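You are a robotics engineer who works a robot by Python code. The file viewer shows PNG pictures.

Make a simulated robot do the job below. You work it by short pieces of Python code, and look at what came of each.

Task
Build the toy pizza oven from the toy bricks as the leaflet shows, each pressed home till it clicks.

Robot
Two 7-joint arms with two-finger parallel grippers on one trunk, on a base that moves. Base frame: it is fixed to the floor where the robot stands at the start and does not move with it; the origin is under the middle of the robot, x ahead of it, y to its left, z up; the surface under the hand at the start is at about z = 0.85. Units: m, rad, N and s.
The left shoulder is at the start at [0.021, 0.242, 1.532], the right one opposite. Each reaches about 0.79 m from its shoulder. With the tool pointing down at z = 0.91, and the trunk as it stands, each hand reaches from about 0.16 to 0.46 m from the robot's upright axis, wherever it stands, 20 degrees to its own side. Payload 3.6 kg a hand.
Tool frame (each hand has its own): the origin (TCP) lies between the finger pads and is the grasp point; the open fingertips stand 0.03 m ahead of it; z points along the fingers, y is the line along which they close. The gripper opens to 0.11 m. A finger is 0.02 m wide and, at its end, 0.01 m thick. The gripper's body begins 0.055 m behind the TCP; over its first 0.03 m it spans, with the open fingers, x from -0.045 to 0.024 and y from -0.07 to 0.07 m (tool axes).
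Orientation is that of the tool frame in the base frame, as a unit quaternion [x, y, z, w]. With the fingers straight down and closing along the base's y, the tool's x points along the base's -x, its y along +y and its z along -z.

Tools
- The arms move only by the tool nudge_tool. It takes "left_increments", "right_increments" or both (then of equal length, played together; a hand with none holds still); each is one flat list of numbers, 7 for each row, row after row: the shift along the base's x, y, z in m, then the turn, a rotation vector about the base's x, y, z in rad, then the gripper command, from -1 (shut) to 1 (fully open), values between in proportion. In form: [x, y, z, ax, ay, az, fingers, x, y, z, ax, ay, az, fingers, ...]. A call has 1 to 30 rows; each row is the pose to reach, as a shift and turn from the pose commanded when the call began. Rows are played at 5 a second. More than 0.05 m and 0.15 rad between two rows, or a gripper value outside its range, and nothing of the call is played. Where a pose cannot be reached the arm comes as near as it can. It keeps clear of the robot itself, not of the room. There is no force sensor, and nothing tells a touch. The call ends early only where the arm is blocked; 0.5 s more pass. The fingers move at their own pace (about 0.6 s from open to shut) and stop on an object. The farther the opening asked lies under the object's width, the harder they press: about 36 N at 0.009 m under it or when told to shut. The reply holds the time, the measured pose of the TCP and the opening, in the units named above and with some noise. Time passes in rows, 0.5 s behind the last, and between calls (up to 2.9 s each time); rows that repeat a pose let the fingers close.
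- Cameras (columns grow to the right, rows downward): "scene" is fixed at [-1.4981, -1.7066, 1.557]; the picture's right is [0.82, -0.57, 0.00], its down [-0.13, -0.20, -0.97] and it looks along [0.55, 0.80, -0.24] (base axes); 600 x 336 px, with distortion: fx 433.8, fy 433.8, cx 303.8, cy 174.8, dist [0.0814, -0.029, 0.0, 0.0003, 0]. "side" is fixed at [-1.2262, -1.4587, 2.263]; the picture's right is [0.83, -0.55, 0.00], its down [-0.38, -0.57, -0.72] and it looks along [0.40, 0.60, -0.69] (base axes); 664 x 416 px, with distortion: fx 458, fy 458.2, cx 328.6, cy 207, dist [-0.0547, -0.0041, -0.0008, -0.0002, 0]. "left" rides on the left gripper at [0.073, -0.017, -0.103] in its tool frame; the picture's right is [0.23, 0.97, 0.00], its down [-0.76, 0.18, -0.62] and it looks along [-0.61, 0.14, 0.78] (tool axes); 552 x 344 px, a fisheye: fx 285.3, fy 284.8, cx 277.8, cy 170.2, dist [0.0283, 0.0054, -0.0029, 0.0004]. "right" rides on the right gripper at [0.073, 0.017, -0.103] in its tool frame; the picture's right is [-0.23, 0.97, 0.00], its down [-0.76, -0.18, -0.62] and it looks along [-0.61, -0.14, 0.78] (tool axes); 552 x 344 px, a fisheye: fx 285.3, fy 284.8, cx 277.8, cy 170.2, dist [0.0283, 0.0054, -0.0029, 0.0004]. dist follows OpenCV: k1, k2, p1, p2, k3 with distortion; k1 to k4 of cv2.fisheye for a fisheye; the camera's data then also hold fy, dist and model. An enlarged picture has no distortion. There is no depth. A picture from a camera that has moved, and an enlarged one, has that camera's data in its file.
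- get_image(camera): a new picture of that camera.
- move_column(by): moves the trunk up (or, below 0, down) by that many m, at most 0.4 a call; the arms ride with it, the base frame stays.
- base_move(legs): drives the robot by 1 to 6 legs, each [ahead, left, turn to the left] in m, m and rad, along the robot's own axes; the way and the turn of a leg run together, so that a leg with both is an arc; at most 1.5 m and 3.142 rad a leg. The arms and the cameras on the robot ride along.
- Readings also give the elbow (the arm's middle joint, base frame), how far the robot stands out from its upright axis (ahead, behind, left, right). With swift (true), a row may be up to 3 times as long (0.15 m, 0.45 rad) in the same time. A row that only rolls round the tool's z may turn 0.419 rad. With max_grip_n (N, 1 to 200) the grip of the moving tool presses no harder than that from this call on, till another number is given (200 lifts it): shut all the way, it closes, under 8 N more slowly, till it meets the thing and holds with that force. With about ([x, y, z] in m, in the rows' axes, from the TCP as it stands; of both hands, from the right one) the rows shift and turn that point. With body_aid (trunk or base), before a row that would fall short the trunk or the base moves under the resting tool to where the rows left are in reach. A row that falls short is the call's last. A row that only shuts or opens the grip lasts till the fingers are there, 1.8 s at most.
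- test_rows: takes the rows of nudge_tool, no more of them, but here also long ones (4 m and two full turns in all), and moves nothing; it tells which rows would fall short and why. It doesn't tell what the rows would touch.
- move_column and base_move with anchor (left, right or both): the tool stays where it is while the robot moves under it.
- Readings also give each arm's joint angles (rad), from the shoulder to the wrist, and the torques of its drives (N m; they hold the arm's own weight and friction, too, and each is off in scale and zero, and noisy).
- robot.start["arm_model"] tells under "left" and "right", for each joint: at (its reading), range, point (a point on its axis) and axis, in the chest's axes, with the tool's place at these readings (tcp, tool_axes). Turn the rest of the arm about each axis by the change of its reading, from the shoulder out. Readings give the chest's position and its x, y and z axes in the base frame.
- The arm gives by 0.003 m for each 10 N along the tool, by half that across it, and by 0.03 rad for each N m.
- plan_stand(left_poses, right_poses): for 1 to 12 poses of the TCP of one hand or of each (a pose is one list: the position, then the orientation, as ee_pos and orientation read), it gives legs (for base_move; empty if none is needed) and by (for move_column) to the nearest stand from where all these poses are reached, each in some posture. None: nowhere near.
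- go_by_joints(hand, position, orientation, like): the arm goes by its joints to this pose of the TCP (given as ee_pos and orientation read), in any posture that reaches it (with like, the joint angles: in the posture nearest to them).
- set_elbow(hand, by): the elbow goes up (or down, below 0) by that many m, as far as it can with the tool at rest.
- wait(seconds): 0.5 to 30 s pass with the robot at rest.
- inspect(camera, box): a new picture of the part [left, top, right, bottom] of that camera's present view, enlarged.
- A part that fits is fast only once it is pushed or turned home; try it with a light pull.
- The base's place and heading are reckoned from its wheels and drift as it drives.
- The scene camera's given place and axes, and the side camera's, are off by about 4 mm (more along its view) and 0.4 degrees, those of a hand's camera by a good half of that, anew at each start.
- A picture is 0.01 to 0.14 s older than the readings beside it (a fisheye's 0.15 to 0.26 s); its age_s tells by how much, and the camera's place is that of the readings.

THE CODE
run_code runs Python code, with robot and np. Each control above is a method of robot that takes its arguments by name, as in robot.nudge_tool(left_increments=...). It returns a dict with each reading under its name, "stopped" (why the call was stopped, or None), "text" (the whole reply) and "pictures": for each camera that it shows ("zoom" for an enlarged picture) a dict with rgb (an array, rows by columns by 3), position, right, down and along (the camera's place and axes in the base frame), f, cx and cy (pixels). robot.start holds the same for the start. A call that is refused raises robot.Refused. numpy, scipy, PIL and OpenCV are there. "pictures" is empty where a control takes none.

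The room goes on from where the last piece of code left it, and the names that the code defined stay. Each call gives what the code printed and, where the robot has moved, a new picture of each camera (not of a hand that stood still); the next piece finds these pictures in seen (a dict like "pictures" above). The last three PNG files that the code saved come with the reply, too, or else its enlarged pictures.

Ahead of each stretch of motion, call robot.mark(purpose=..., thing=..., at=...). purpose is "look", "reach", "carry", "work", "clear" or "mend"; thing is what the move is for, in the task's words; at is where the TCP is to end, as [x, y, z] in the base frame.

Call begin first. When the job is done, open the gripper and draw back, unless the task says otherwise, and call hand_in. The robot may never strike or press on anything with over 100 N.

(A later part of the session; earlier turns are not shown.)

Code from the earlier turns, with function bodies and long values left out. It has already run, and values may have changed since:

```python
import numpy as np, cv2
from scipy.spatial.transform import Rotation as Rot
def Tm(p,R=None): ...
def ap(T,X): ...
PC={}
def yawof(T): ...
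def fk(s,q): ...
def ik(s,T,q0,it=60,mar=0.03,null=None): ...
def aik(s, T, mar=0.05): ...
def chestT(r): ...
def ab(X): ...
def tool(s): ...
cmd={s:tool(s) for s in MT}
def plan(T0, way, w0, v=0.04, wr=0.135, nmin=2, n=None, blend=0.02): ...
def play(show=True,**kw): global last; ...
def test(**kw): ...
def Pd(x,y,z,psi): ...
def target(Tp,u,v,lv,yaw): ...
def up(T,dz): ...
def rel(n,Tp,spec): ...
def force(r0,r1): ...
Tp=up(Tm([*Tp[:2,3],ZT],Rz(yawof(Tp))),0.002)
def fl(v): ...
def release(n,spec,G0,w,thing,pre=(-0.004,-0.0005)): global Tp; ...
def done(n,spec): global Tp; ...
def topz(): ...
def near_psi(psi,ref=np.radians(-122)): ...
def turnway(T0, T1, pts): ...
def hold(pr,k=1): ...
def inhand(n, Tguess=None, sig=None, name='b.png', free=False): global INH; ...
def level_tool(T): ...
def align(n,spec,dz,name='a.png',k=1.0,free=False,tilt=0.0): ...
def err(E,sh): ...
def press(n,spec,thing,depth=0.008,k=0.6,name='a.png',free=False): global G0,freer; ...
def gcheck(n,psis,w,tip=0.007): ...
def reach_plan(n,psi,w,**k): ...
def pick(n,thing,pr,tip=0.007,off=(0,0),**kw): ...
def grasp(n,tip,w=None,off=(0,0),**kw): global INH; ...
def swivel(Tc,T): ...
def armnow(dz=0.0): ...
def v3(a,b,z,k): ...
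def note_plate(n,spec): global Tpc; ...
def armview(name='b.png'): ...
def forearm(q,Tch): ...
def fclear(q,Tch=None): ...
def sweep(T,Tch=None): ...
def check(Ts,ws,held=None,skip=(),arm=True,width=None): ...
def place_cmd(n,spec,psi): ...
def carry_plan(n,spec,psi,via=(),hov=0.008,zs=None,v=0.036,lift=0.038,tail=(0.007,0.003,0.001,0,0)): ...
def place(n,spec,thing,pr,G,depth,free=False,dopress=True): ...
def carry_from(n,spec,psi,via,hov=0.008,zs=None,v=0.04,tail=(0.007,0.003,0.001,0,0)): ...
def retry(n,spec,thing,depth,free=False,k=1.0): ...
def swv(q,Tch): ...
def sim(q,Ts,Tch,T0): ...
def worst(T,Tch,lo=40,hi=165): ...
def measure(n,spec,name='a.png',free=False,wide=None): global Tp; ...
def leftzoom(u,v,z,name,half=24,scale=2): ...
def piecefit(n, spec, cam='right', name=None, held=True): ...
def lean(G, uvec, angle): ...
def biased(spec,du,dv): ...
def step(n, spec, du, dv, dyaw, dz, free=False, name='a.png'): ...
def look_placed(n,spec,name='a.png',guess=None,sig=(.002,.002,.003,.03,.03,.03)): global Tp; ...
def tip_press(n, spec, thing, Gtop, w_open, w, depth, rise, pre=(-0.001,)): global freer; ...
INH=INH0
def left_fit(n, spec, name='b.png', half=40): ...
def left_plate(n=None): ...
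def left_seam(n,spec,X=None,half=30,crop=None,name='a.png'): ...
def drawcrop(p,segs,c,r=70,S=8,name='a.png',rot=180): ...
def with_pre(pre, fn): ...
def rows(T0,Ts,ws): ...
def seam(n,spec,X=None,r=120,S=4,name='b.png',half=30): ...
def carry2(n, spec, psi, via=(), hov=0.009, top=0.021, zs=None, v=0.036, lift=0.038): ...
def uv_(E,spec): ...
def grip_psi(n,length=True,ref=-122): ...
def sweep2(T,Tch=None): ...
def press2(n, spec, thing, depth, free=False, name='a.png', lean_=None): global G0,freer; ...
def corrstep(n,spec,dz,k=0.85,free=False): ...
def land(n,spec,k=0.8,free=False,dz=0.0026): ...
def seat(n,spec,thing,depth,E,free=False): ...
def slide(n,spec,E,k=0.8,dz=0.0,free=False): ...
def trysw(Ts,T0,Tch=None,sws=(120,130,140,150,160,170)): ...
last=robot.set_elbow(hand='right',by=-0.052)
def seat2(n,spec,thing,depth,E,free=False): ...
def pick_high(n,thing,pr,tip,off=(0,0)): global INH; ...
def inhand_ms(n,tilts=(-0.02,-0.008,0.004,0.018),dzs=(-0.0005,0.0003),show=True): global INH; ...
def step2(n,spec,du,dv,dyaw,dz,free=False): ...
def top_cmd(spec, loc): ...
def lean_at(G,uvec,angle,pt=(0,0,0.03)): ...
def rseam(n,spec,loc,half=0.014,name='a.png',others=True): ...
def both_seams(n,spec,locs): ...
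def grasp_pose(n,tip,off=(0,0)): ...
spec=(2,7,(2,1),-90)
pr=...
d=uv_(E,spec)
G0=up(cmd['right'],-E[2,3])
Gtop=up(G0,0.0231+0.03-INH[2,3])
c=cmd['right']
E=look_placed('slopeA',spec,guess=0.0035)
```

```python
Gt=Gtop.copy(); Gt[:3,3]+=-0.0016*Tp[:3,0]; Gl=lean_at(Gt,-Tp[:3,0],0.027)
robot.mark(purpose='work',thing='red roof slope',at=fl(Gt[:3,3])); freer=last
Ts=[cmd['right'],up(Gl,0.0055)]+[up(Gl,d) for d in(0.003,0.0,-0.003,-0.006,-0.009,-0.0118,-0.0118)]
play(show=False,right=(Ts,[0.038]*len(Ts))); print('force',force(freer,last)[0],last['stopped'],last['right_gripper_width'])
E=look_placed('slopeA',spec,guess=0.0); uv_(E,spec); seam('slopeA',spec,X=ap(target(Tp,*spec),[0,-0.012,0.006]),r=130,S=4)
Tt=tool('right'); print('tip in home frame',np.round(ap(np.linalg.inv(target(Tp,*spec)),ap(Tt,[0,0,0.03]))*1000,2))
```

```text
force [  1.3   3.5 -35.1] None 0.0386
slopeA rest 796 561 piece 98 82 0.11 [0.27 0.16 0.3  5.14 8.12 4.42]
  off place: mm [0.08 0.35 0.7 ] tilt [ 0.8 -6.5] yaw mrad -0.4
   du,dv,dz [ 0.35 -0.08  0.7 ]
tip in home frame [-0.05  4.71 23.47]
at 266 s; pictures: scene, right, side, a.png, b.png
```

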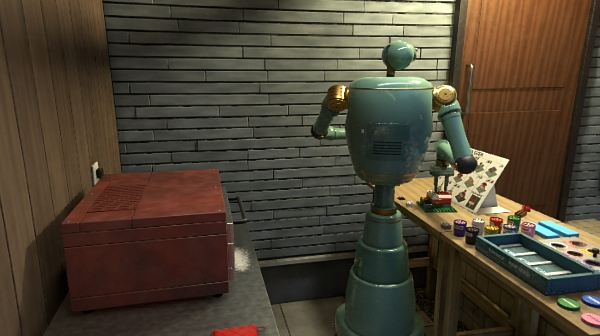

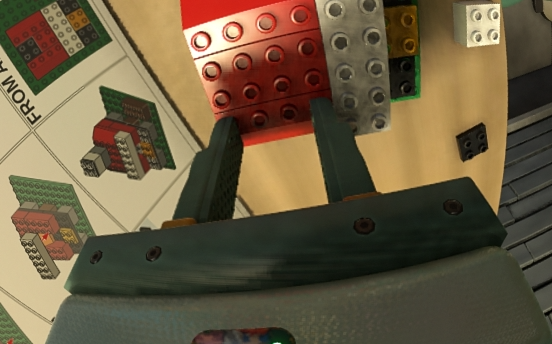

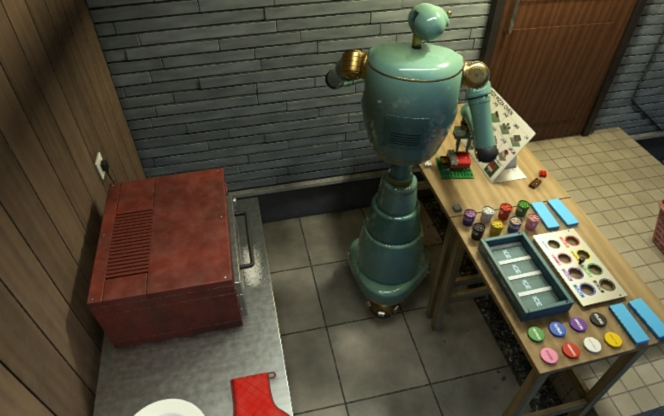

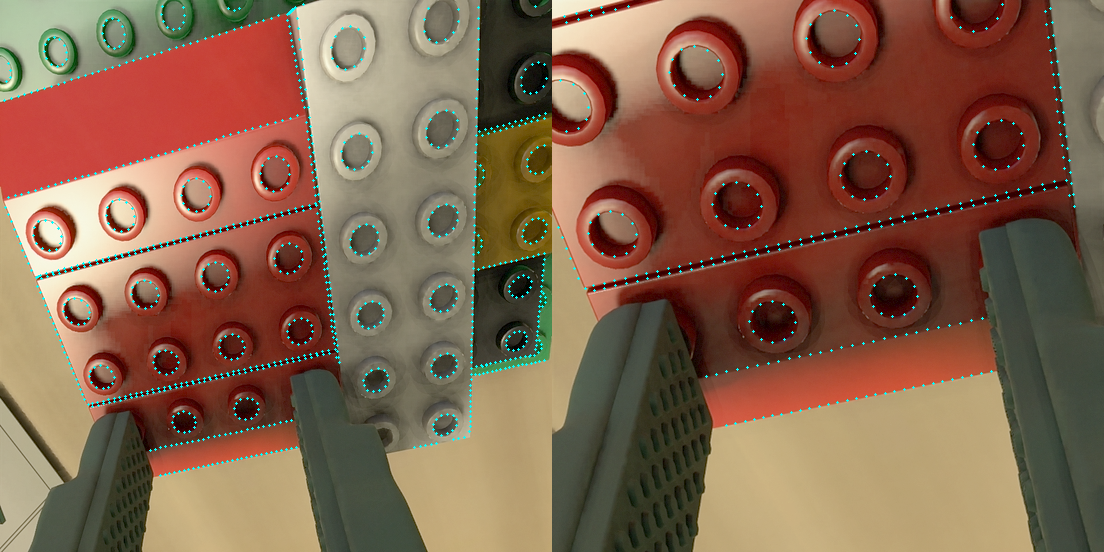

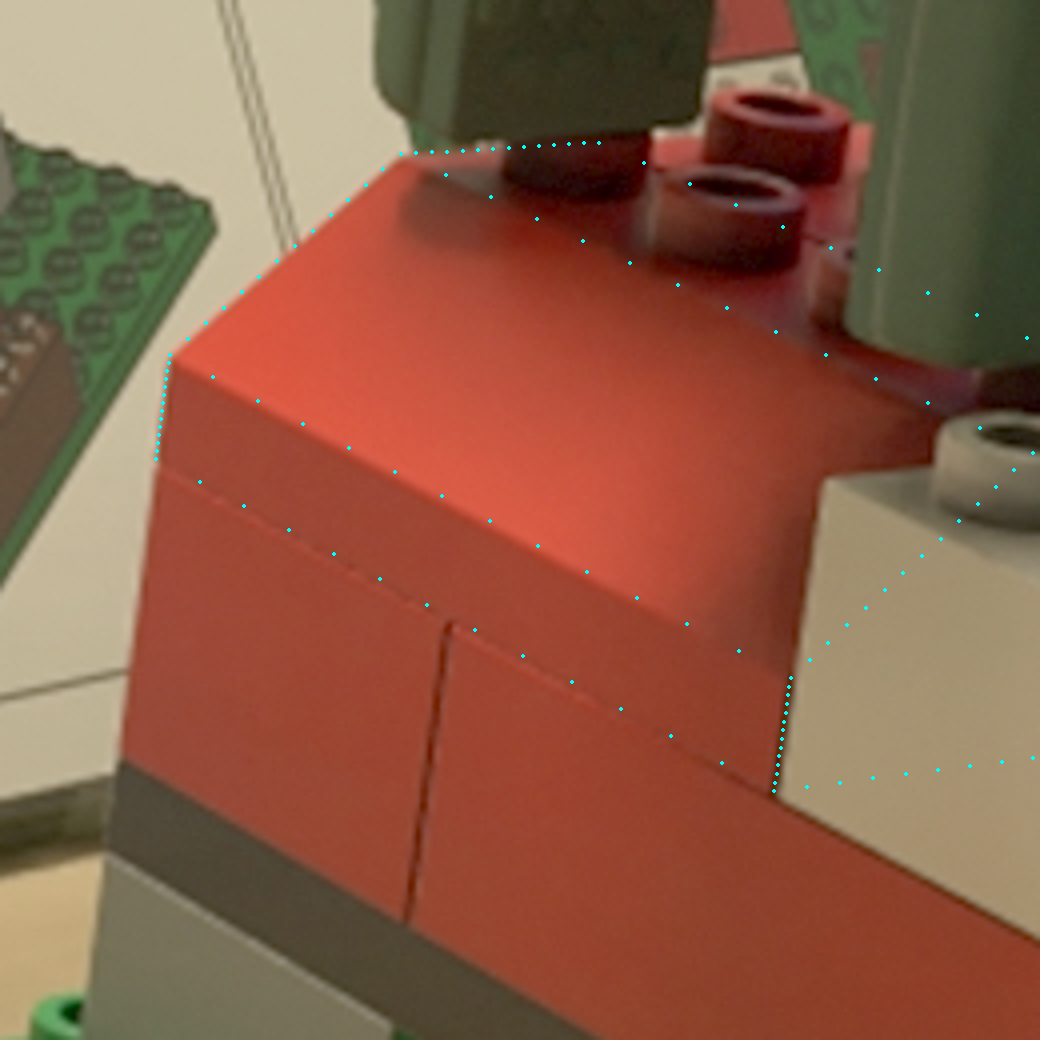

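```python
PC['slopeA']['T']=target(Tp,*spec); done('slopeA',spec)
for n in('greyC','white22','blackS','brown24','red22'): print(n,np.round(np.degrees(yawof(PC[n]['T'])),1),ab(PC[n]['T'][:3,3]))
y=np.degrees(yawof(PC['greyC']['T'])); hs_=[round(np.degrees(near_psi(np.radians(y+90*k)))) for k in range(4)]; print(hs_)
gcheck('greyC',np.radians(hs_),0.044)
for h in hs_:
    psi=near_psi(np.radians(y+90*hs_.index(h)))
    pr=with_pre([(up(Gt,-0.002),0.038),(up(Gt,0.008),0.038)],lambda:reach_plan('greyC',psi,0.044,zs=0.967,v=0.04,via=[v3(.40,-.29,0.966,0.35),v3(.35,-.41,0.95,0.7)])); print(h); o=check(*pr); t=test(right=pr)
```

```text
greyC -107.9 [ 0.2529 -0.4973  0.8493]
white22 -121.3 [ 0.2437 -0.1708  0.8493]
blackS -103.5 [ 0.2544 -0.0572  0.8493]
brown24 -172.6 [ 0.6897 -0.4208  0.8493]
red22 -48.8 [ 0.7664 -0.364   0.8493]
[-108, -18, -288, -198]
-108 3 rows; {'leaflet': (204.4, 2)} q end 
-18 3 rows; {'leaflet': (238.1, 2)} q end 
-288 3 rows; {'leaflet': (212.5, 2)} q end 
-198 3 rows; {'leaflet': (219.2, 2)} q end 
-108
15 rows; {'leaflet': (73.3, 0), 'redA': (9.2, 0), 'white26': (3.4, 0), 'orange': (10.7, 0), 'red26': (9.2, 0), 'slopeA': (-8.8, 0), 'redC': (1.7, 0), 'arm-leaf': (161.1, 0), 'elbow limit': (81.9, 5), 'IK': (-1000.0, 9)} q end [-1.12 -0.37  0.66  1.95  0.95 -1.26 -1.13]
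every row is in reach
-18
18 rows; {'leaflet': (73.3, 0), 'redA': (9.2, 0), 'white26': (3.4, 0), 'orange': (10.7, 0), 'red26': (9.2, 0), 'slopeA': (-8.8, 0), 'redC': (1.7, 0), 'arm-leaf': (161.1, 0), 'elbow limit': (80.3, 7), 'IK': (-1000.0, 11)} q end [-1.12 -0.37  0.66  1.95  0.95 -1.26 -2.7 ]
every row is in reach
-288
26 rows; {'leaflet': (73.3, 0), 'redA': (9.2, 0), 'white26': (3.4, 0), 'orange': (10.7, 0), 'red26': (9.2, 0), 'slopeA': (-8.8, 0), 'redC': (1.7, 0), 'arm-leaf': (161.1, 0), 'elbow limit': (80.3, 11), 'IK': (-1000.0, 17)} q end [-1.12 -0.37  0.66  1.95  0.95 -1.26  2.01]
right hand would fall short: row 18, 19, 20, 21, 22, 23, 24, 25, 26 (row 18: the arm would meet the robot's body; short by 0.014 m and 0.105 rad; another posture of the arm reaches the last pose; with body_aid the robot looks for a place from which the rows are in reach)
-198
15 rows; {'leaflet': (73.3, 0), 'redA': (9.2, 0), 'white26': (3.4, 0), 'orange': (10.7, 0), 'red26': (9.2, 0), 'slopeA': (-8.8, 0), 'redC': (1.7, 0), 'arm-leaf': (161.1, 0), 'elbow limit': (80.5, 6), 'IK': (-1000.0, 9)} q end [-1.12 -0.37  0.66  1.95  0.95 -1.26  0.44]
every row is in reach
at 266 s; pictures: scene, side
```

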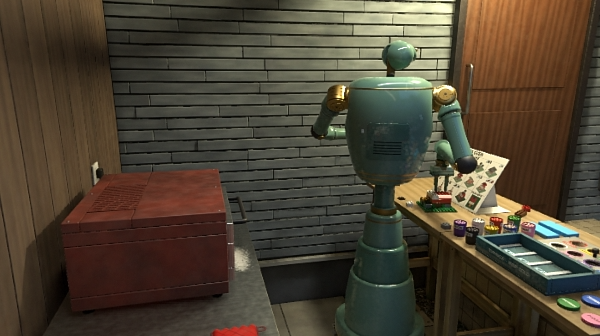

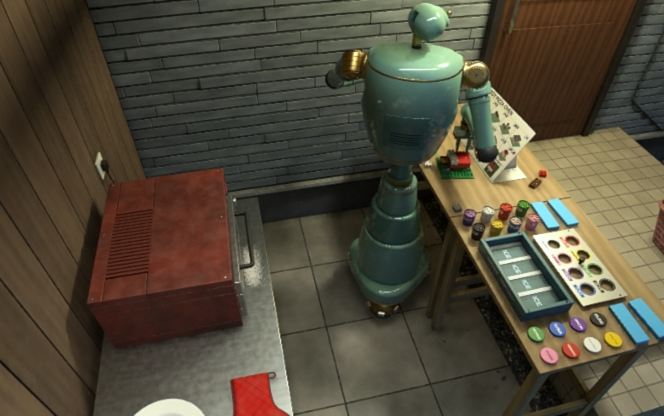

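```python
def simh(dh,Ts,T0,q=None,verbose=False):
    Tch0=chestT(last); 
    if q is None:
        q=np.array(last['right_joint angles'])
        for f in np.linspace(0,1,16): q,ok=ik('right',np.linalg.inv(up(Tch0,dh*f))@T0,q)
    Tch=up(Tch0,dh); A=T0; bad=[]; cl=9; sw=[]
    for i,T in enumerate(Ts):
        for f in np.linspace(0,1,6)[1:]:
            Tq=Tm(A[:3,3]*(1-f)+T[:3,3]*f,Rot.from_rotvec(f*Rot.from_matrix(T[:3,:3]@A[:3,:3].T).as_rotvec()).as_matrix()@A[:3,:3]); q,ok=ik('right',np.linalg.inv(Tch)@Tq,q)
        if not ok: bad.append(i)
        A=T; cl=min(cl,fclear(q,Tch))
    print('dh',dh,'bad',bad,'clear %.0f'%(cl*1000),'q',np.round(q,2),'elbow',ab(ap(Tch,fk('right',q)[1][3]))); return q
def line(T0,T1,via=()): return plan(T0,[(T,0) for T in turnway(T0,T1,list(via))+[T1]],0)[0]
T0=up(Gt,0.016); P=lambda n,h,z=0.887: Pd(*PC[n]['T'][:2,3],z,np.radians(h))
Gc=lambda lv,h,z=0.037: Pd(*target(Tp,4,8,lv,0)[:2,3],target(Tp,4,8,lv,0)[2,3]+z,np.radians(h))
for dh in (0.05,0.10,0.13,0.15):
    q=simh(dh,line(T0,P('greyC',-108),[v3(.40,-.29,0.966,0.35),v3(.33,-.41,0.95,0.7),v3(.253,-.497,0.93,1)]),T0)
    q=simh(dh,line(P('greyC',-108),Gc((3,1),-123),[v3(.253,-.497,0.93,0),v3(.36,-.33,0.985,0.7)]),P('greyC',-108),q)
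    q=simh(dh,line(Gc((3,1),-123),P('white22',-121),[v3(.30,-.18,0.99,0.7)]),Gc((3,1),-123),q)
print(robot.plan_stand(right_poses=[list(map(float,np.r_[T[:3,3],Rot.from_matrix(T[:3,:3]).as_quat()])) for T in (P('greyC',-108),P('white22',-121),P('blackS',-103,0.881),Gc((3,1),-123),Gc((5,1),-123,0.06))])['text'])
```

```text
dh 0.05 bad [7, 8, 9, 10, 11] clear 171 q [-1.12 -0.37  0.52  1.74  0.77 -0.8  -1.27] elbow [ 0.1082 -0.5056  1.3062]
dh 0.05 bad [0, 1, 2, 3, 4] clear 156 q [-0.45 -0.32  0.46  2.14  0.57 -1.93 -0.14] elbow [ 0.179  -0.3767  1.1727]
dh 0.05 bad [] clear 167 q [-0.64 -0.28 -0.13  1.87  0.1  -1.46  0.22] elbow [ 0.1564 -0.4188  1.1982]
dh 0.1 bad [] clear 171 q [-1.01  0.54 -0.58  1.56 -0.37 -0.6   0.88] elbow [ 0.3484 -0.5727  1.3397]
dh 0.1 bad [] clear 156 q [-0.45  0.74 -0.43  1.95  0.8  -1.41  0.81] elbow [ 0.4553 -0.4668  1.2783]
dh 0.1 bad [] clear 167 q [-0.3   0.31 -0.76  1.65  0.4  -1.42  0.98] elbow [ 0.3446 -0.4084  1.2079]
dh 0.13 bad [] clear 171 q [-1.    0.35 -0.37  1.41 -0.28 -0.44  0.49] elbow [ 0.2975 -0.5666  1.3545]
dh 0.13 bad [] clear 156 q [-0.48  0.54 -0.28  1.83  0.73 -1.4   0.59] elbow [ 0.4012 -0.4682  1.2808]
dh 0.13 bad [] clear 167 q [-0.35  0.18 -0.6   1.5   0.29 -1.29  0.78] elbow [ 0.3044 -0.4061  1.2343]
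dh 0.15 bad [] clear 171 q [-0.97  0.22 -0.22  1.3  -0.13 -0.34  0.13] elbow [ 0.265  -0.5537  1.3607]
dh 0.15 bad [] clear 156 q [-0.49  0.35 -0.12  1.74  0.66 -1.4   0.38] elbow [ 0.3499 -0.4596  1.2815]
dh 0.15 bad [] clear 167 q [-0.38  0.05 -0.44  1.39  0.18 -1.19  0.58] elbow [ 0.2676 -0.3986  1.2541]
legs: []
by: 0.0
at 266 s; pictures: scene, side
```

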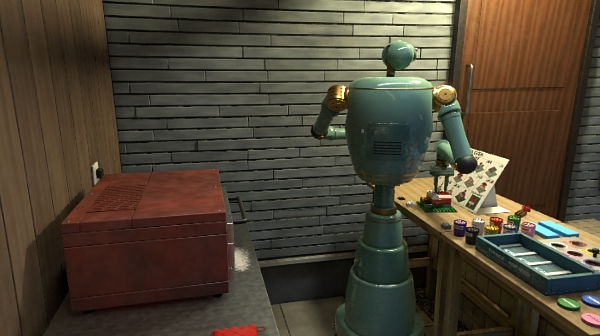

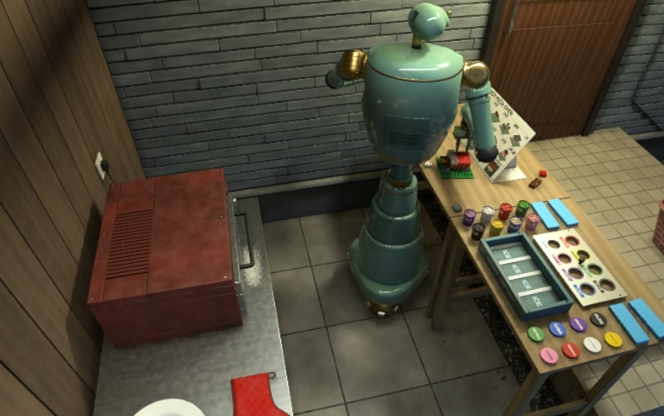

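```python
for n,hh in(('white22',(-121,-31,-211)),('blackS',(-103,-13,-193))):
    for h in hh:
        T1=P(n,h); Ts=[up(Gt,0.01)]+line(up(Gt,0.02),T1,[(*(0.4*Gt[:2,3]+0.6*T1[:2,3]),0.97,0.8),(*T1[:2,3],0.94,1)]); print(n,h,end=': '); test(right=(Ts,[0.044]*len(Ts)))
print(last['text'])
```

```text
white22 -121: every row is in reach
white22 -31: every row is in reach
white22 -211: every row is in reach
blackS -103: every row is in reach
blackS -13: every row is in reach
blackS -193: every row is in reach
t: 266.2
left_ee_pos: [0.1955, 0.035, 1.0293]
left_orientation: [0.633, 0.684, -0.247, 0.268]
left_gripper_width: 0.1102
left_joint angles: [0.845, 0.476, -1.227, 1.503, 2.149, -1.613, -0.983]
left_joint torques: [17.24, 1.24, 6.39, 3.79, 0.68, 0.57, -0.01]
left_elbow: [-0.098, 0.1788, 1.2144]
right_ee_pos: [0.3147, -0.3151, 0.9544]
right_orientation: [-0.473, 0.881, -0.004, -0.007]
right_gripper_width: 0.0386
right_joint angles: [-0.499, 0.326, -0.024, 2.271, 1.019, -2.15, 0.777]
right_joint torques: [-4.52, 0.94, -1.2, -3.63, 0.23, 0.29, -0.05]
right_elbow: [0.1587, -0.5538, 1.1322]
right joints allow a turn about the tool's z of: [1.047, -4.363]
trunk travel left (down, up): [-0.515, 0.248]
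robot x, y, heading: [-0.0188, -0.2484, 0.79]
stands out: [0.493, 0.314, 0.436, 0.402]
chest position: [-0.013, -0.2409, 1.4018]
chest axes: [[0.7048, 0.7091, -0.0221], [-0.7093, 0.7049, -0.0012], [0.0148, 0.0165, 0.9998]]
at 266 s; pictures: scene, side
```

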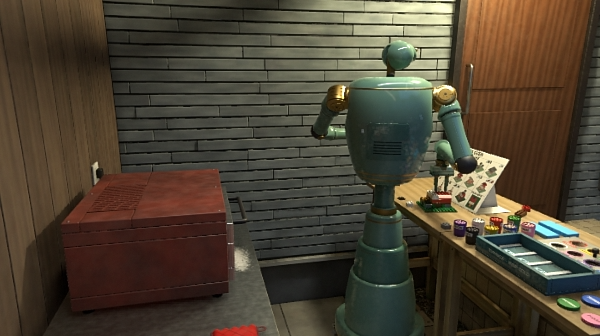

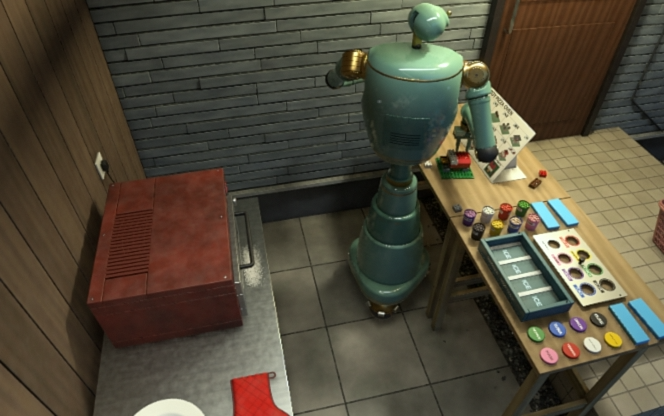

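```python
robot.mark(purpose='clear',thing='red roof slope',at=fl(up(Gt,0.014)[:3,3]))
play(show=False,right=([up(Gt,-0.002),up(Gt,0.008),up(Gt,0.014)],[0.038]*3))
psi=near_psi(yawof(PC['greyC']['T'])); psi=psi if abs(np.degrees(psi)+108)<5 else None
pr=reach_plan('greyC',psi,0.046,zs=cmd['right'][2,3]+0.001,v=0.04,via=[v3(.40,-.29,0.966,0.35),v3(.35,-.41,0.95,0.7)]); o=check(*pr); t=test(right=pr)
if 'every row' in t['text']:
    ok=pick('greyC','grey 2x2 brick',pr,0.0072); print(ok)
```

```text
13 rows; {'leaflet': (82.6, 1), 'arm-leaf': (169.9, 0), 'elbow limit': (74.4, 3), 'IK': (-1000.0, 6)} q end [-1.12 -0.37  0.66  1.95  0.95 -1.26 -1.13]
every row is in reach
right t 271.8 pos [ 0.0554 -0.5557  0.9173] err mm [-1.4 -0.7  2. ] mrad [4.6 1.6 2.3] w 0.0463 q [-0.583, 1.066, -1.55, 2.082, -0.305, -1.307, 1.792] tau [-6.19, 5.98, -3.42, 4.15, 0.03, 0.03, -0.03] elbow [ 0.504  -0.5042  1.2524] chest z 1.4006
greyC at [ 0.0583 -0.5521  0.8493] -108.33 moved [ 1.4  2.9 -0. ] -0.39 tilt [ 0.3 -1.2] fit 138 86 0.22
right t 273.3 pos [ 0.0603 -0.5514  0.8863] err mm [ 0.5  0.2 -0.3] mrad [3.5 1.4 1.6] w 0.0304 q [-0.541, 1.018, -1.529, 1.99, -0.284, -1.232, 1.768] tau [-6.0, 5.93, -2.93, 3.99, -0.02, -0.1, -0.02] elbow [ 0.4919 -0.499   1.2429] chest z 1.4006
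greyC in hand [ 1.17  0.02 37.36] turn [ 0.   0.2 -0.2] fit 110 58 0.18
True
at 273 s; pictures: scene, right, side, a.png, b.png
```

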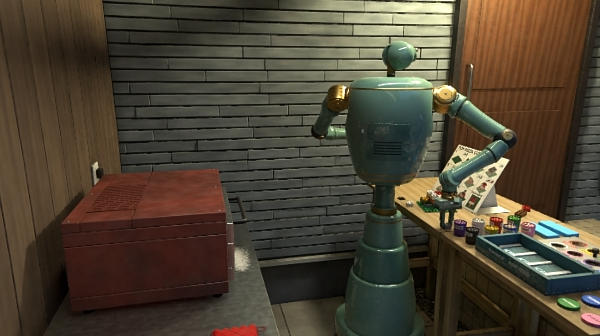

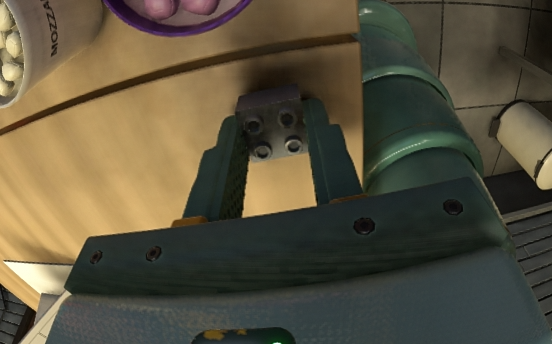

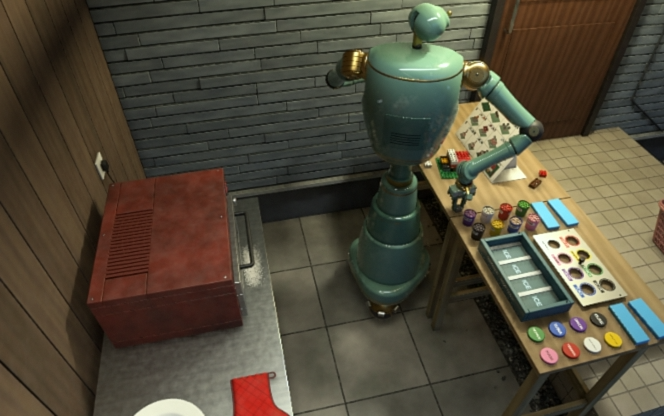

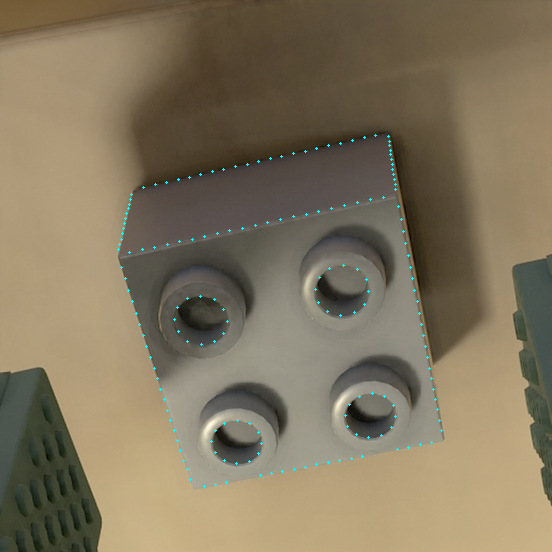

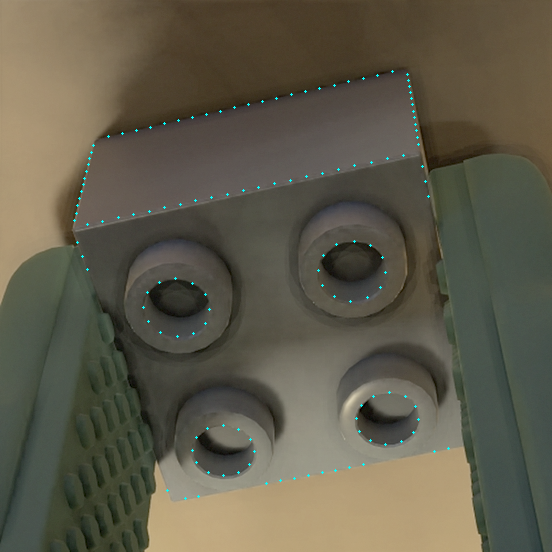

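```python
spec=(4,8,(3,1),0)
Tch=up(chestT(last),0.055)
for h in(-82.6,-262.6): 
    Q,E_,W=aik('right',np.linalg.inv(Tch)@P('brown24',h)); print(h,len(Q),np.round(Q[:,3].min(),2) if len(Q) else None)
robot.mark(purpose='carry',thing='grey 2x2 brick',at=fl(place_cmd('greyC',spec,np.radians(-123))[:3,3]))
z0=last['chest position'][2]; b4=np.mean([tool('right')[:3,3] for _ in range(3)],0)
last=robot.move_column(by=0.055,anchor='left'); af=np.mean([tool('right')[:3,3] for _ in range(3)],0); print(last['stopped'],last['t'],last['chest position'],np.round((af-b4)*1000,1))
cmd['right']=up(cmd['right'],0.055); print('cam-cmd',np.round((af-cmd['right'][:3,3])*1000,1))
pr,G=carry_from('greyC',spec,np.radians(-123),[v3(.30,-.42,0.965,0.3),v3(.37,-.30,0.987,0.7)],hov=0.009,zs=0.99,tail=(0.007,0.003,0.001,0,0)); o=check(*pr,held='greyC',width=0.031); t=test(right=pr)
q=sim(np.array(last['right_joint angles']),pr[0],chestT(last),cmd['right'])
```

```text
-82.6 104 1.03
-262.6 89 1.03
None 274.7 [-0.0136, -0.2444, 1.4563] [-0.6  0.4 54.8]
cam-cmd [-0.2  0.5 -0.6]
16 rows; {'leaflet': (76.5, 14), 'arm-leaf': (132.6, 14), 'elbow limit': (168.9, 6), 'slopeB': (5.4, 14), 'redC': (3.9, 14), 'slopeA': (4.8, 14)} q end [-0.35  1.   -0.6   2.15  0.91 -1.45  1.09]
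every row is in reach
     [ 0.2603 -0.4836  0.9446] True swivel -59 clear 292 [-1.03  0.93 -0.89  2.03 -0.29 -1.03  1.35]
     [ 0.277  -0.4569  0.9532] True swivel -56 clear 274 [-1.01  0.98 -0.85  2.11 -0.17 -1.07  1.33]
     [ 0.2957 -0.4269  0.9627] True swivel -51 clear 253 [-0.97  1.03 -0.81  2.2  -0.04 -1.12  1.31]
     [ 0.314  -0.3959  0.9694] True swivel -40 clear 232 [-0.92  1.07 -0.77  2.26  0.11 -1.17  1.29]
     [ 0.3322 -0.3648  0.9751] True swivel -19 clear 213 [-0.85  1.1  -0.73  2.31  0.26 -1.22  1.27]
     [ 0.3504 -0.3336  0.9808] True swivel 18 clear 195 [-0.77  1.13 -0.69  2.33  0.41 -1.27  1.25]
     [ 0.3685 -0.3023  0.9863] True swivel 53 clear 178 [-0.67  1.14 -0.65  2.34  0.57 -1.32  1.22]
     [ 0.3855 -0.27    0.988 ] True swivel 74 clear 163 [-0.57  1.12 -0.62  2.32  0.72 -1.38  1.19]
     [ 0.4023 -0.2376  0.9891] True swivel 86 clear 149 [-0.45  1.09 -0.6   2.28  0.86 -1.44  1.17]
     [ 0.4153 -0.2126  0.9858] True swivel 93 clear 138 [-0.36  1.05 -0.59  2.23  0.95 -1.49  1.14]
     [ 0.4164 -0.2106  0.977 ] True swivel 94 clear 135 [-0.35  1.03 -0.6   2.19  0.94 -1.47  1.12]
     [ 0.4164 -0.2106  0.972 ] True swivel 94 clear 134 [-0.35  1.02 -0.6   2.18  0.93 -1.46  1.1 ]
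     [ 0.4164 -0.2106  0.968 ] True swivel 95 clear 133 [-0.35  1.01 -0.61  2.16  0.92 -1.46  1.1 ]
     [ 0.4164 -0.2106  0.966 ] True swivel 95 clear 132 [-0.35  1.   -0.61  2.15  0.91 -1.45  1.09]
     [ 0.4164 -0.2106  0.965 ] True swivel 95 clear 132 [-0.34  1.   -0.61  2.15  0.91 -1.45  1.09]
     [ 0.4164 -0.2106  0.965 ] True swivel 95 clear 132 [-0.34  1.   -0.61  2.15  0.91 -1.45  1.09]
at 275 s; pictures: scene, right, side
```

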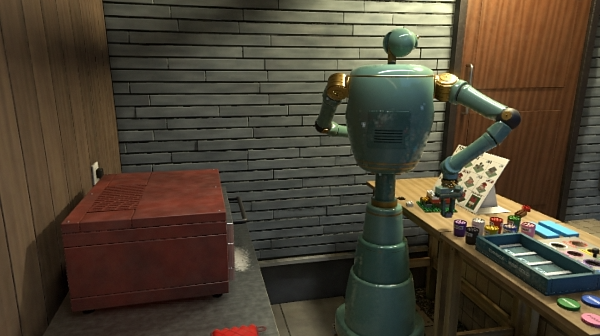

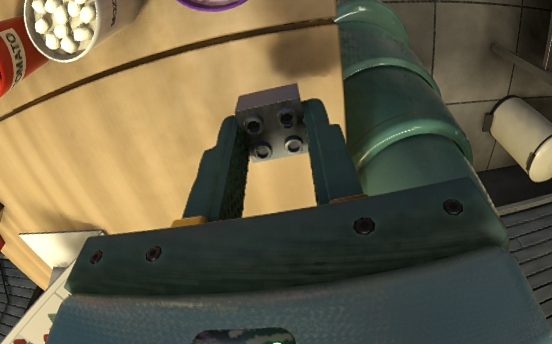

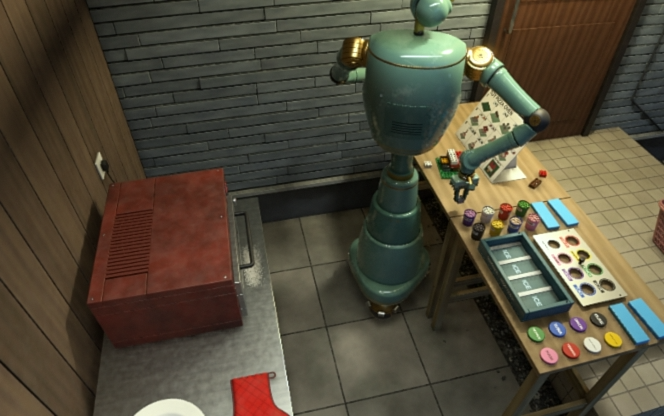

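```python
r=play(right=pr); E=measure('greyC',spec); uv_(E,spec)
if not r['stopped'] and np.hypot(*E[:2,3])<0.005:
    if err(E,PC['greyC']['sh'])>0.0008: E=corrstep('greyC',spec,0.0058)
    E=seat2('greyC',spec,'grey 2x2 brick',0.0075,E); seam('greyC',spec,r=130,S=4)
```

```text
right t 278.0 pos [ 0.312  -0.3471  0.965 ] err mm [-0.6 -0.8  0. ] mrad [-1.1  4.2  6.5] w 0.0304 q [-0.291, 1.049, -0.682, 2.157, 0.916, -1.417, 1.119] tau [1.44, 6.7, 2.73, 4.48, -0.13, 0.02, -0.02] elbow [ 0.5291 -0.4452  1.286 ] chest z 1.4559
greyC in hand [ 1.22  0.06 37.34] turn [-0.1  0.3 -0. ] fit 110 62 0.32
  plate moved [-1.13 -0.34 -2.38] [-1.6  1.4 -1.5] 1131 822 0.21 sd [0.02 0.02 0.03]
  off place: mm [-0.1   0.88 10.38] tilt [-1.5  2.7] yaw mrad 7.3
   du,dv,dz [-0.1   0.88 10.38]
greyC in hand [ 1.12  0.03 37.51] turn [ 0.   0.2 -0.1] fit 110 64 0.19
  plate moved [ 0.25  0.99 -2.45] [-1.5 -1.3  0.3] 1022 738 0.24 sd [0.02 0.02 0.03]
  off place: mm [0.1  0.29 4.59] tilt [-1.6  2.5] yaw mrad -2.3
   du,dv,dz [0.1  0.29 4.59]
greyC in hand [ 1.15  0.03 37.48] turn [-0.   0.3 -0. ] fit 110 60 0.18
  plate moved [ 0.2  -0.48 -1.55] [-2.  -0.7 -1.2] 1159 827 0.22 sd [0.02 0.02 0.03]
  off place: mm [-0.09 -0.21  3.4 ] tilt [-1.5  2.3] yaw mrad -0.9
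   du,dv,dz [-0.09 -0.21  3.4 ]
  force [ -3.    5.7 -25.8] None
greyC in hand [ 1.06 -0.01 37.58] turn [ 0.1 -0.   0.2] fit 110 53 0.15
  plate moved [ 0.41  1.35 -0.95] [ 0.4 -0.6  1. ] 982 705 0.31 sd [0.02 0.02 0.03]
  off place: mm [-0.22 -0.2  -0.02] tilt [-1.3 -0.6] yaw mrad -0.5
   du,dv,dz [-0.22 -0.2  -0.02]
at 281 s; pictures: scene, right, side, a.png, b.png
```

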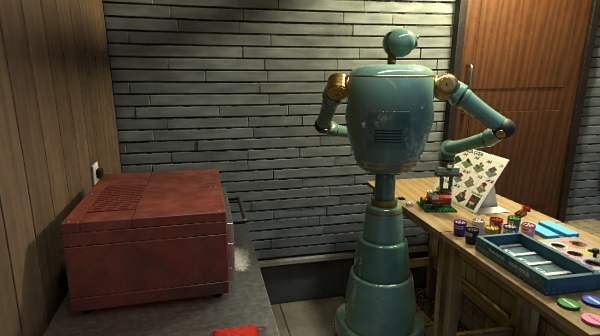

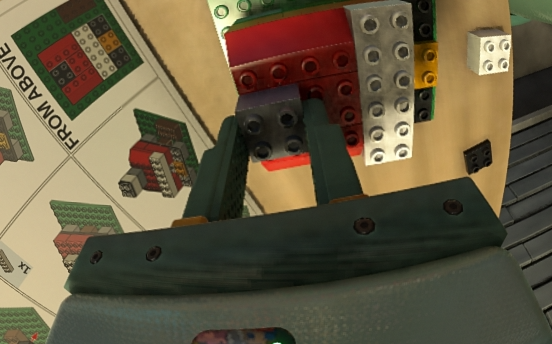

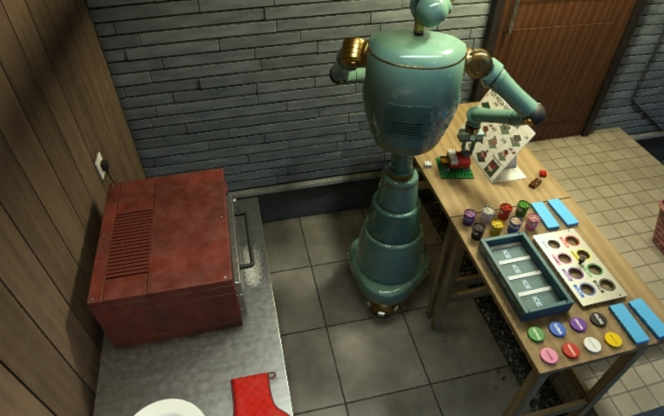

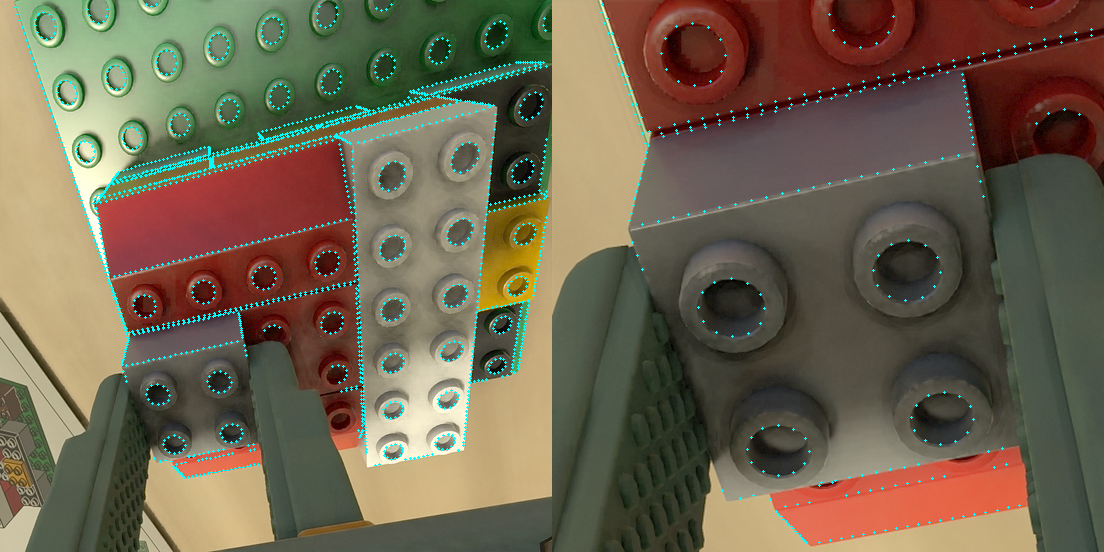

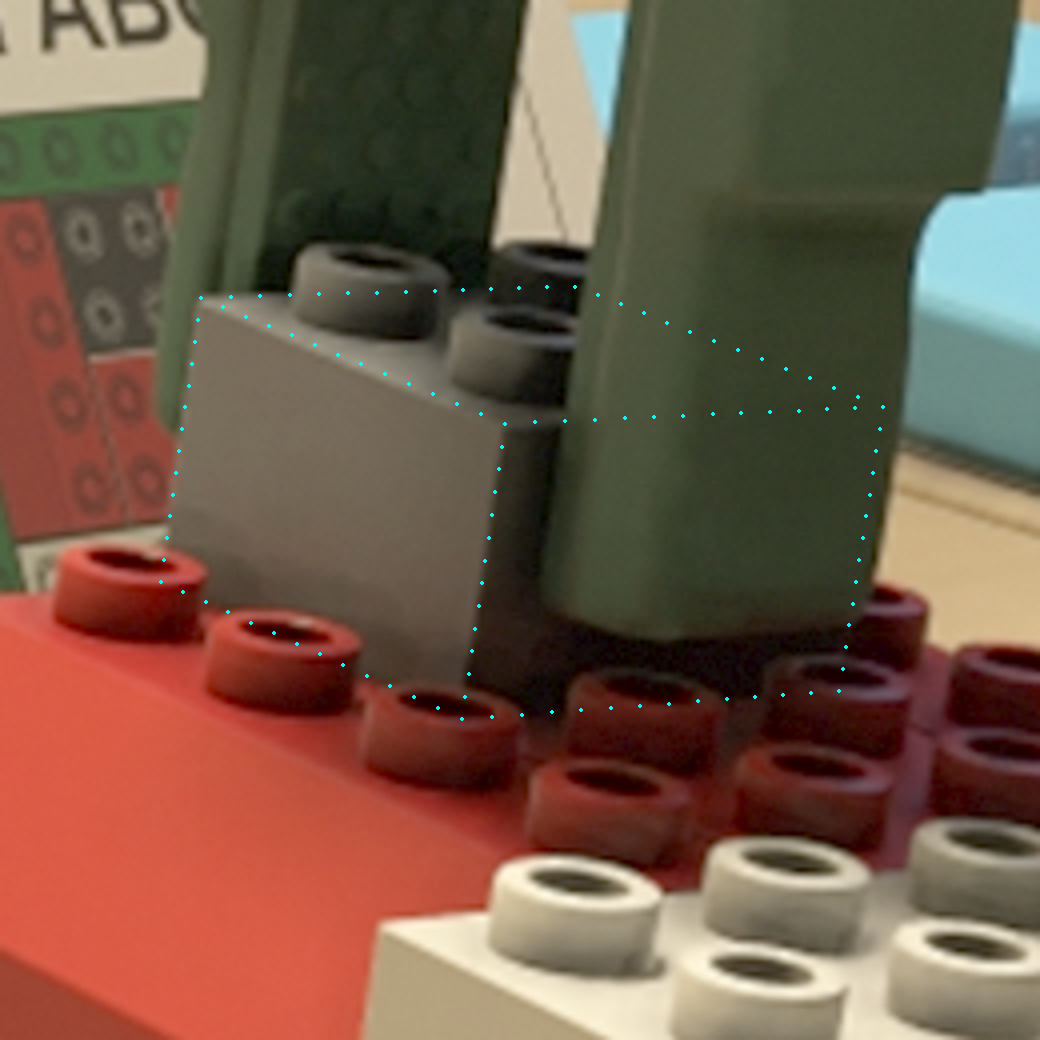

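```python
note_plate('greyC',spec); release('greyC',spec,G0,0.044,'grey 2x2 brick')
psi=near_psi(yawof(PC['white22']['T'])); print(np.degrees(psi),topz()); gcheck('white22',[psi],0.044)
pr=with_pre([(up(cmd['right'],0.012),0.044)],lambda:reach_plan('white22',psi,0.044,v=0.036,via=[v3(.35,-.195,0.982,0.4),v3(.275,-.178,0.96,0.85)])); o=check(*pr); t=test(right=pr)
q=sim(np.array(last['right_joint angles']),pr[0],chestT(last),cmd['right'])
if 'every row' in t['text'] and min(v for k,(v,i) in o.items())>0.002:
    ok=pick('white22','white 2x2 brick',pr,0.0068); print(ok)
```

```text
plate in command frame [ 0.2625 -0.3335  0.847 ] -123.62 seen [ 0.2622 -0.333   0.8484] -123.36
-121.33574169516571 0.9431334368480884
-121 3 rows; {'leaflet': (187.8, 2)} q end 
10 rows; {'leaflet': (70.1, 0), 'slopeB': (10.7, 0), 'greyC': (5.4, 0), 'slopeA': (9.6, 0), 'redC': (4.7, 0), 'arm-leaf': (130.1, 0), 'elbow limit': (258.2, 3)} q end [-0.19  0.51 -0.97  1.96  0.63 -1.72  1.33]
every row is in reach
     [ 0.4155 -0.2104  0.9665] True swivel 92 clear 130 [-0.29  1.04 -0.68  2.16  0.91 -1.42  1.13]
     [ 0.4143 -0.2102  0.9761] True swivel 91 clear 132 [-0.29  1.06 -0.68  2.19  0.93 -1.45  1.16]
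     [ 0.3928 -0.2051  0.984 ] True swivel 99 clear 134 [-0.28  1.01 -0.7   2.24  0.93 -1.55  1.22]
     [ 0.3588 -0.1971  0.9822] True swivel 115 clear 134 [-0.26  0.9  -0.75  2.26  0.9  -1.68  1.29]
     [ 0.3253 -0.1894  0.9748] True swivel 132 clear 141 [-0.24  0.78 -0.81  2.23  0.85 -1.77  1.33]
     [ 0.2921 -0.1819  0.965 ] True swivel 148 clear 153 [-0.23  0.67 -0.86  2.19  0.79 -1.83  1.36]
     [ 0.2625 -0.1751  0.9484] True swivel 159 clear 167 [-0.21  0.57 -0.92  2.11  0.72 -1.83  1.37]
     [ 0.245  -0.1711  0.9254] True swivel 165 clear 174 [-0.19  0.51 -0.96  2.    0.65 -1.77  1.35]
     [ 0.2437 -0.1708  0.9153] True swivel 165 clear 173 [-0.19  0.51 -0.97  1.96  0.63 -1.72  1.33]
     [ 0.2437 -0.1708  0.9153] True swivel 165 clear 173 [-0.19  0.51 -0.97  1.96  0.63 -1.72  1.33]
right t 284.0 pos [ 0.1659 -0.2456  0.9136] err mm [ 0.   1.5 -1.7] mrad [-0.  -1.7  3.2] w 0.0443 q [-0.188, 0.494, -0.972, 1.958, 0.625, -1.728, 1.326] tau [0.64, 0.96, 1.02, 6.05, 0.01, -0.11, 0.04] elbow [ 0.4022 -0.4008  1.1728] chest z 1.4556
white22 at [ 0.1662 -0.2467  0.8461] -121.3 moved [ 0.4  0.4 -3.2] 0.04 tilt [-0.4 -0.1] fit 140 87 0.12
right t 285.6 pos [ 0.164  -0.248   0.8858] err mm [-2.1  0.1 -0.4] mrad [ 1.5 -0.8  1.7] w 0.0304 q [-0.173, 0.483, -0.993, 1.848, 0.572, -1.6, 1.285] tau [0.03, 1.19, 0.47, 5.47, -0.07, -0.02, -0.04] elbow [ 0.4022 -0.3946  1.1702] chest z 1.4556
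white22 in hand [-0.24  0.02 36.51] turn [ 0.1  0.1 -1.2] fit 111 63 0.17
True
at 286 s; pictures: scene, right, side, a.png, b.png
```

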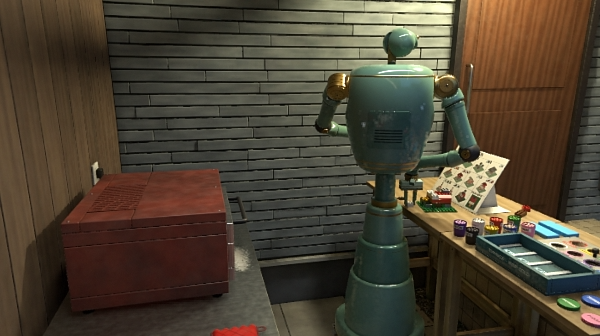

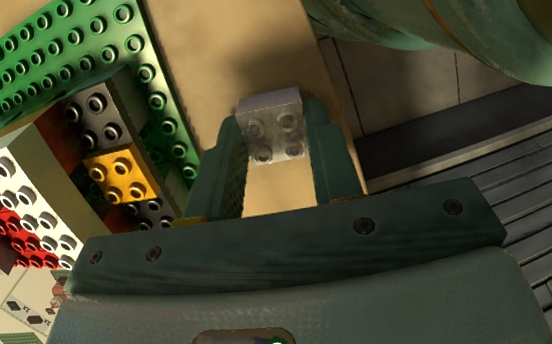

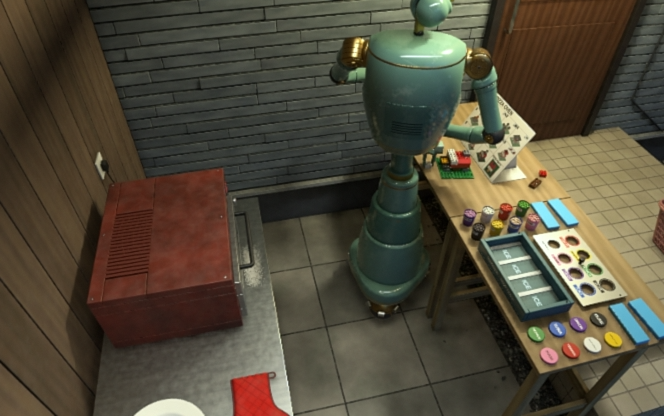

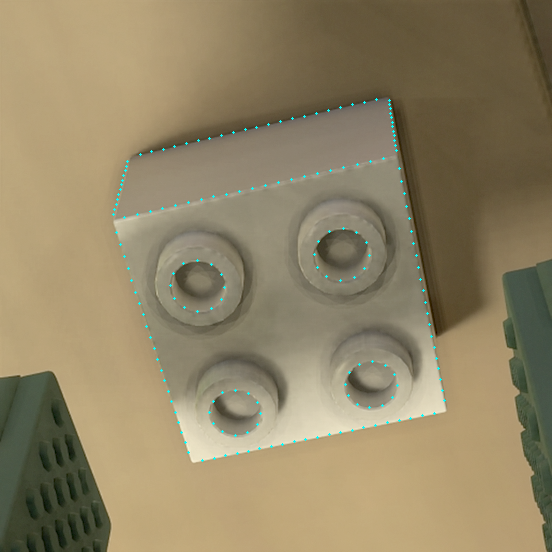

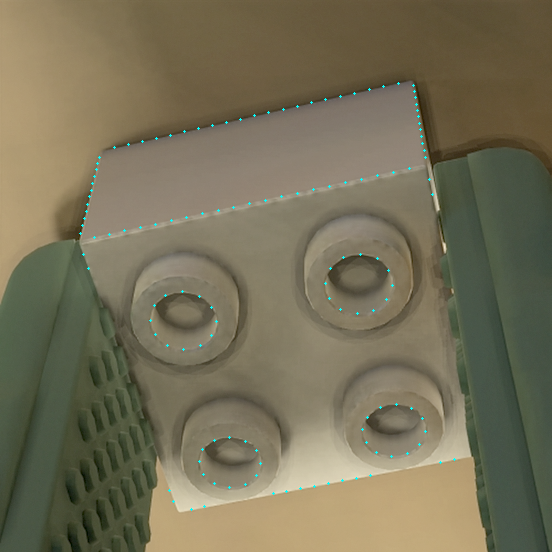

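```python
spec=(4,8,(4,1),0)
pr,G=carry_plan('white22',spec,np.radians(-123),hov=0.0095,lift=0.05,via=[v3(.285,-.18,0.985,0.4),v3(.35,-.195,1.003,0.8)],zs=1.004); o=check(*pr,held='white22',width=0.031); t=test(right=pr)
print([tuple(map(float,ab(T[:3,3]))) for T in pr[0]])
if 'every row' in t['text'] and min(v for k,(v,i) in o.items())>0.002:
    robot.mark(purpose='carry',thing='white 2x2 brick',at=fl(G[:3,3]))
    r=play(right=pr); E=measure('white22',spec); uv_(E,spec)
    if not r['stopped'] and np.hypot(*E[:2,3])<0.005:
        if err(E,PC['white22']['sh'])>0.0008: E=corrstep('white22',spec,0.0058)
        E=seat2('white22',spec,'white 2x2 brick',0.007,E); seam('white22',spec,r=130,S=4)
```

```text
14 rows; {'leaflet': (86.2, 13), 'greyC': (3.2, 13), 'arm-leaf': (136.6, 12), 'elbow limit': (186.2, 5)} q end [-0.35  1.05 -0.6   2.22  0.95 -1.48  1.14]
every row is in reach
[(0.2443, -0.1717, 0.8973), (0.2448, -0.1718, 0.9284), (0.2618, -0.1753, 0.9571), (0.2848, -0.18, 0.9826), (0.3168, -0.1873, 0.9938), (0.35, -0.1951, 1.0022), (0.3838, -0.2037, 1.0035), (0.4115, -0.2107, 1.0015), (0.4152, -0.2117, 0.9946), (0.4152, -0.2117, 0.9896), (0.4152, -0.2117, 0.9856), (0.4152, -0.2117, 0.9836), (0.4152, -0.2117, 0.9826), (0.4152, -0.2117, 0.9826)]
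right t 288.5 pos [ 0.3097 -0.3475  0.9818] err mm [-1.5 -0.5 -0.8] mrad [-2.   1.6  4.1] w 0.0304 q [-0.346, 1.047, -0.611, 2.215, 0.939, -1.48, 1.143] tau [0.8, 7.49, 3.12, 4.86, -0.13, 0.01, -0.01] elbow [ 0.527  -0.4509  1.2875] chest z 1.4577
white22 in hand [-0.26  0.05 36.52] turn [-0.   0.1 -0.3] fit 109 62 0.26
  plate moved [-0.14 -2.08 -1.38] [-0.4  2.5 -0.8] 1195 833 0.21 sd [0.02 0.02 0.04]
  off place: mm [ 0.18 -1.69  7.86] tilt [-1.  -1.6] yaw mrad -0.5
   du,dv,dz [ 0.18 -1.69  7.86]
white22 in hand [-0.29  0.04 36.56] turn [-0.1  0.2  0.1] fit 109 69 0.38
  plate moved [ 1.58  0.57 -1.12] [ 0.4 -1.7  0.3] 1069 754 0.32 sd [0.02 0.02 0.04]
  off place: mm [ 0.04 -0.09  5.63] tilt [-1.2 -1.4] yaw mrad -1.2
   du,dv,dz [ 0.04 -0.09  5.63]
white22 in hand [-0.21  0.04 36.42] turn [ 0.1  0.1 -0.2] fit 111 58 0.24
  plate moved [-2.23  0.17 -0.08] [0.4 3.3 0.9] 1215 845 0.23 sd [0.02 0.02 0.04]
  off place: mm [0.48 0.57 4.59] tilt [-1.1 -1.4] yaw mrad -0.7
   du,dv,dz [0.48 0.57 4.59]
white22 in hand [-0.21  0.05 36.43] turn [ 0.   0.2 -0.1] fit 109 65 0.24
  plate moved [ 0.2   0.22 -0.18] [-0.2  2.9  0.3] 1134 799 0.31 sd [0.02 0.02 0.04]
  off place: mm [0.46 0.55 4.56] tilt [-2.   0.2] yaw mrad 0.1
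   du,dv,dz [0.46 0.55 4.56]
at 291 s; pictures: scene, right, side, a.png, b.png
```

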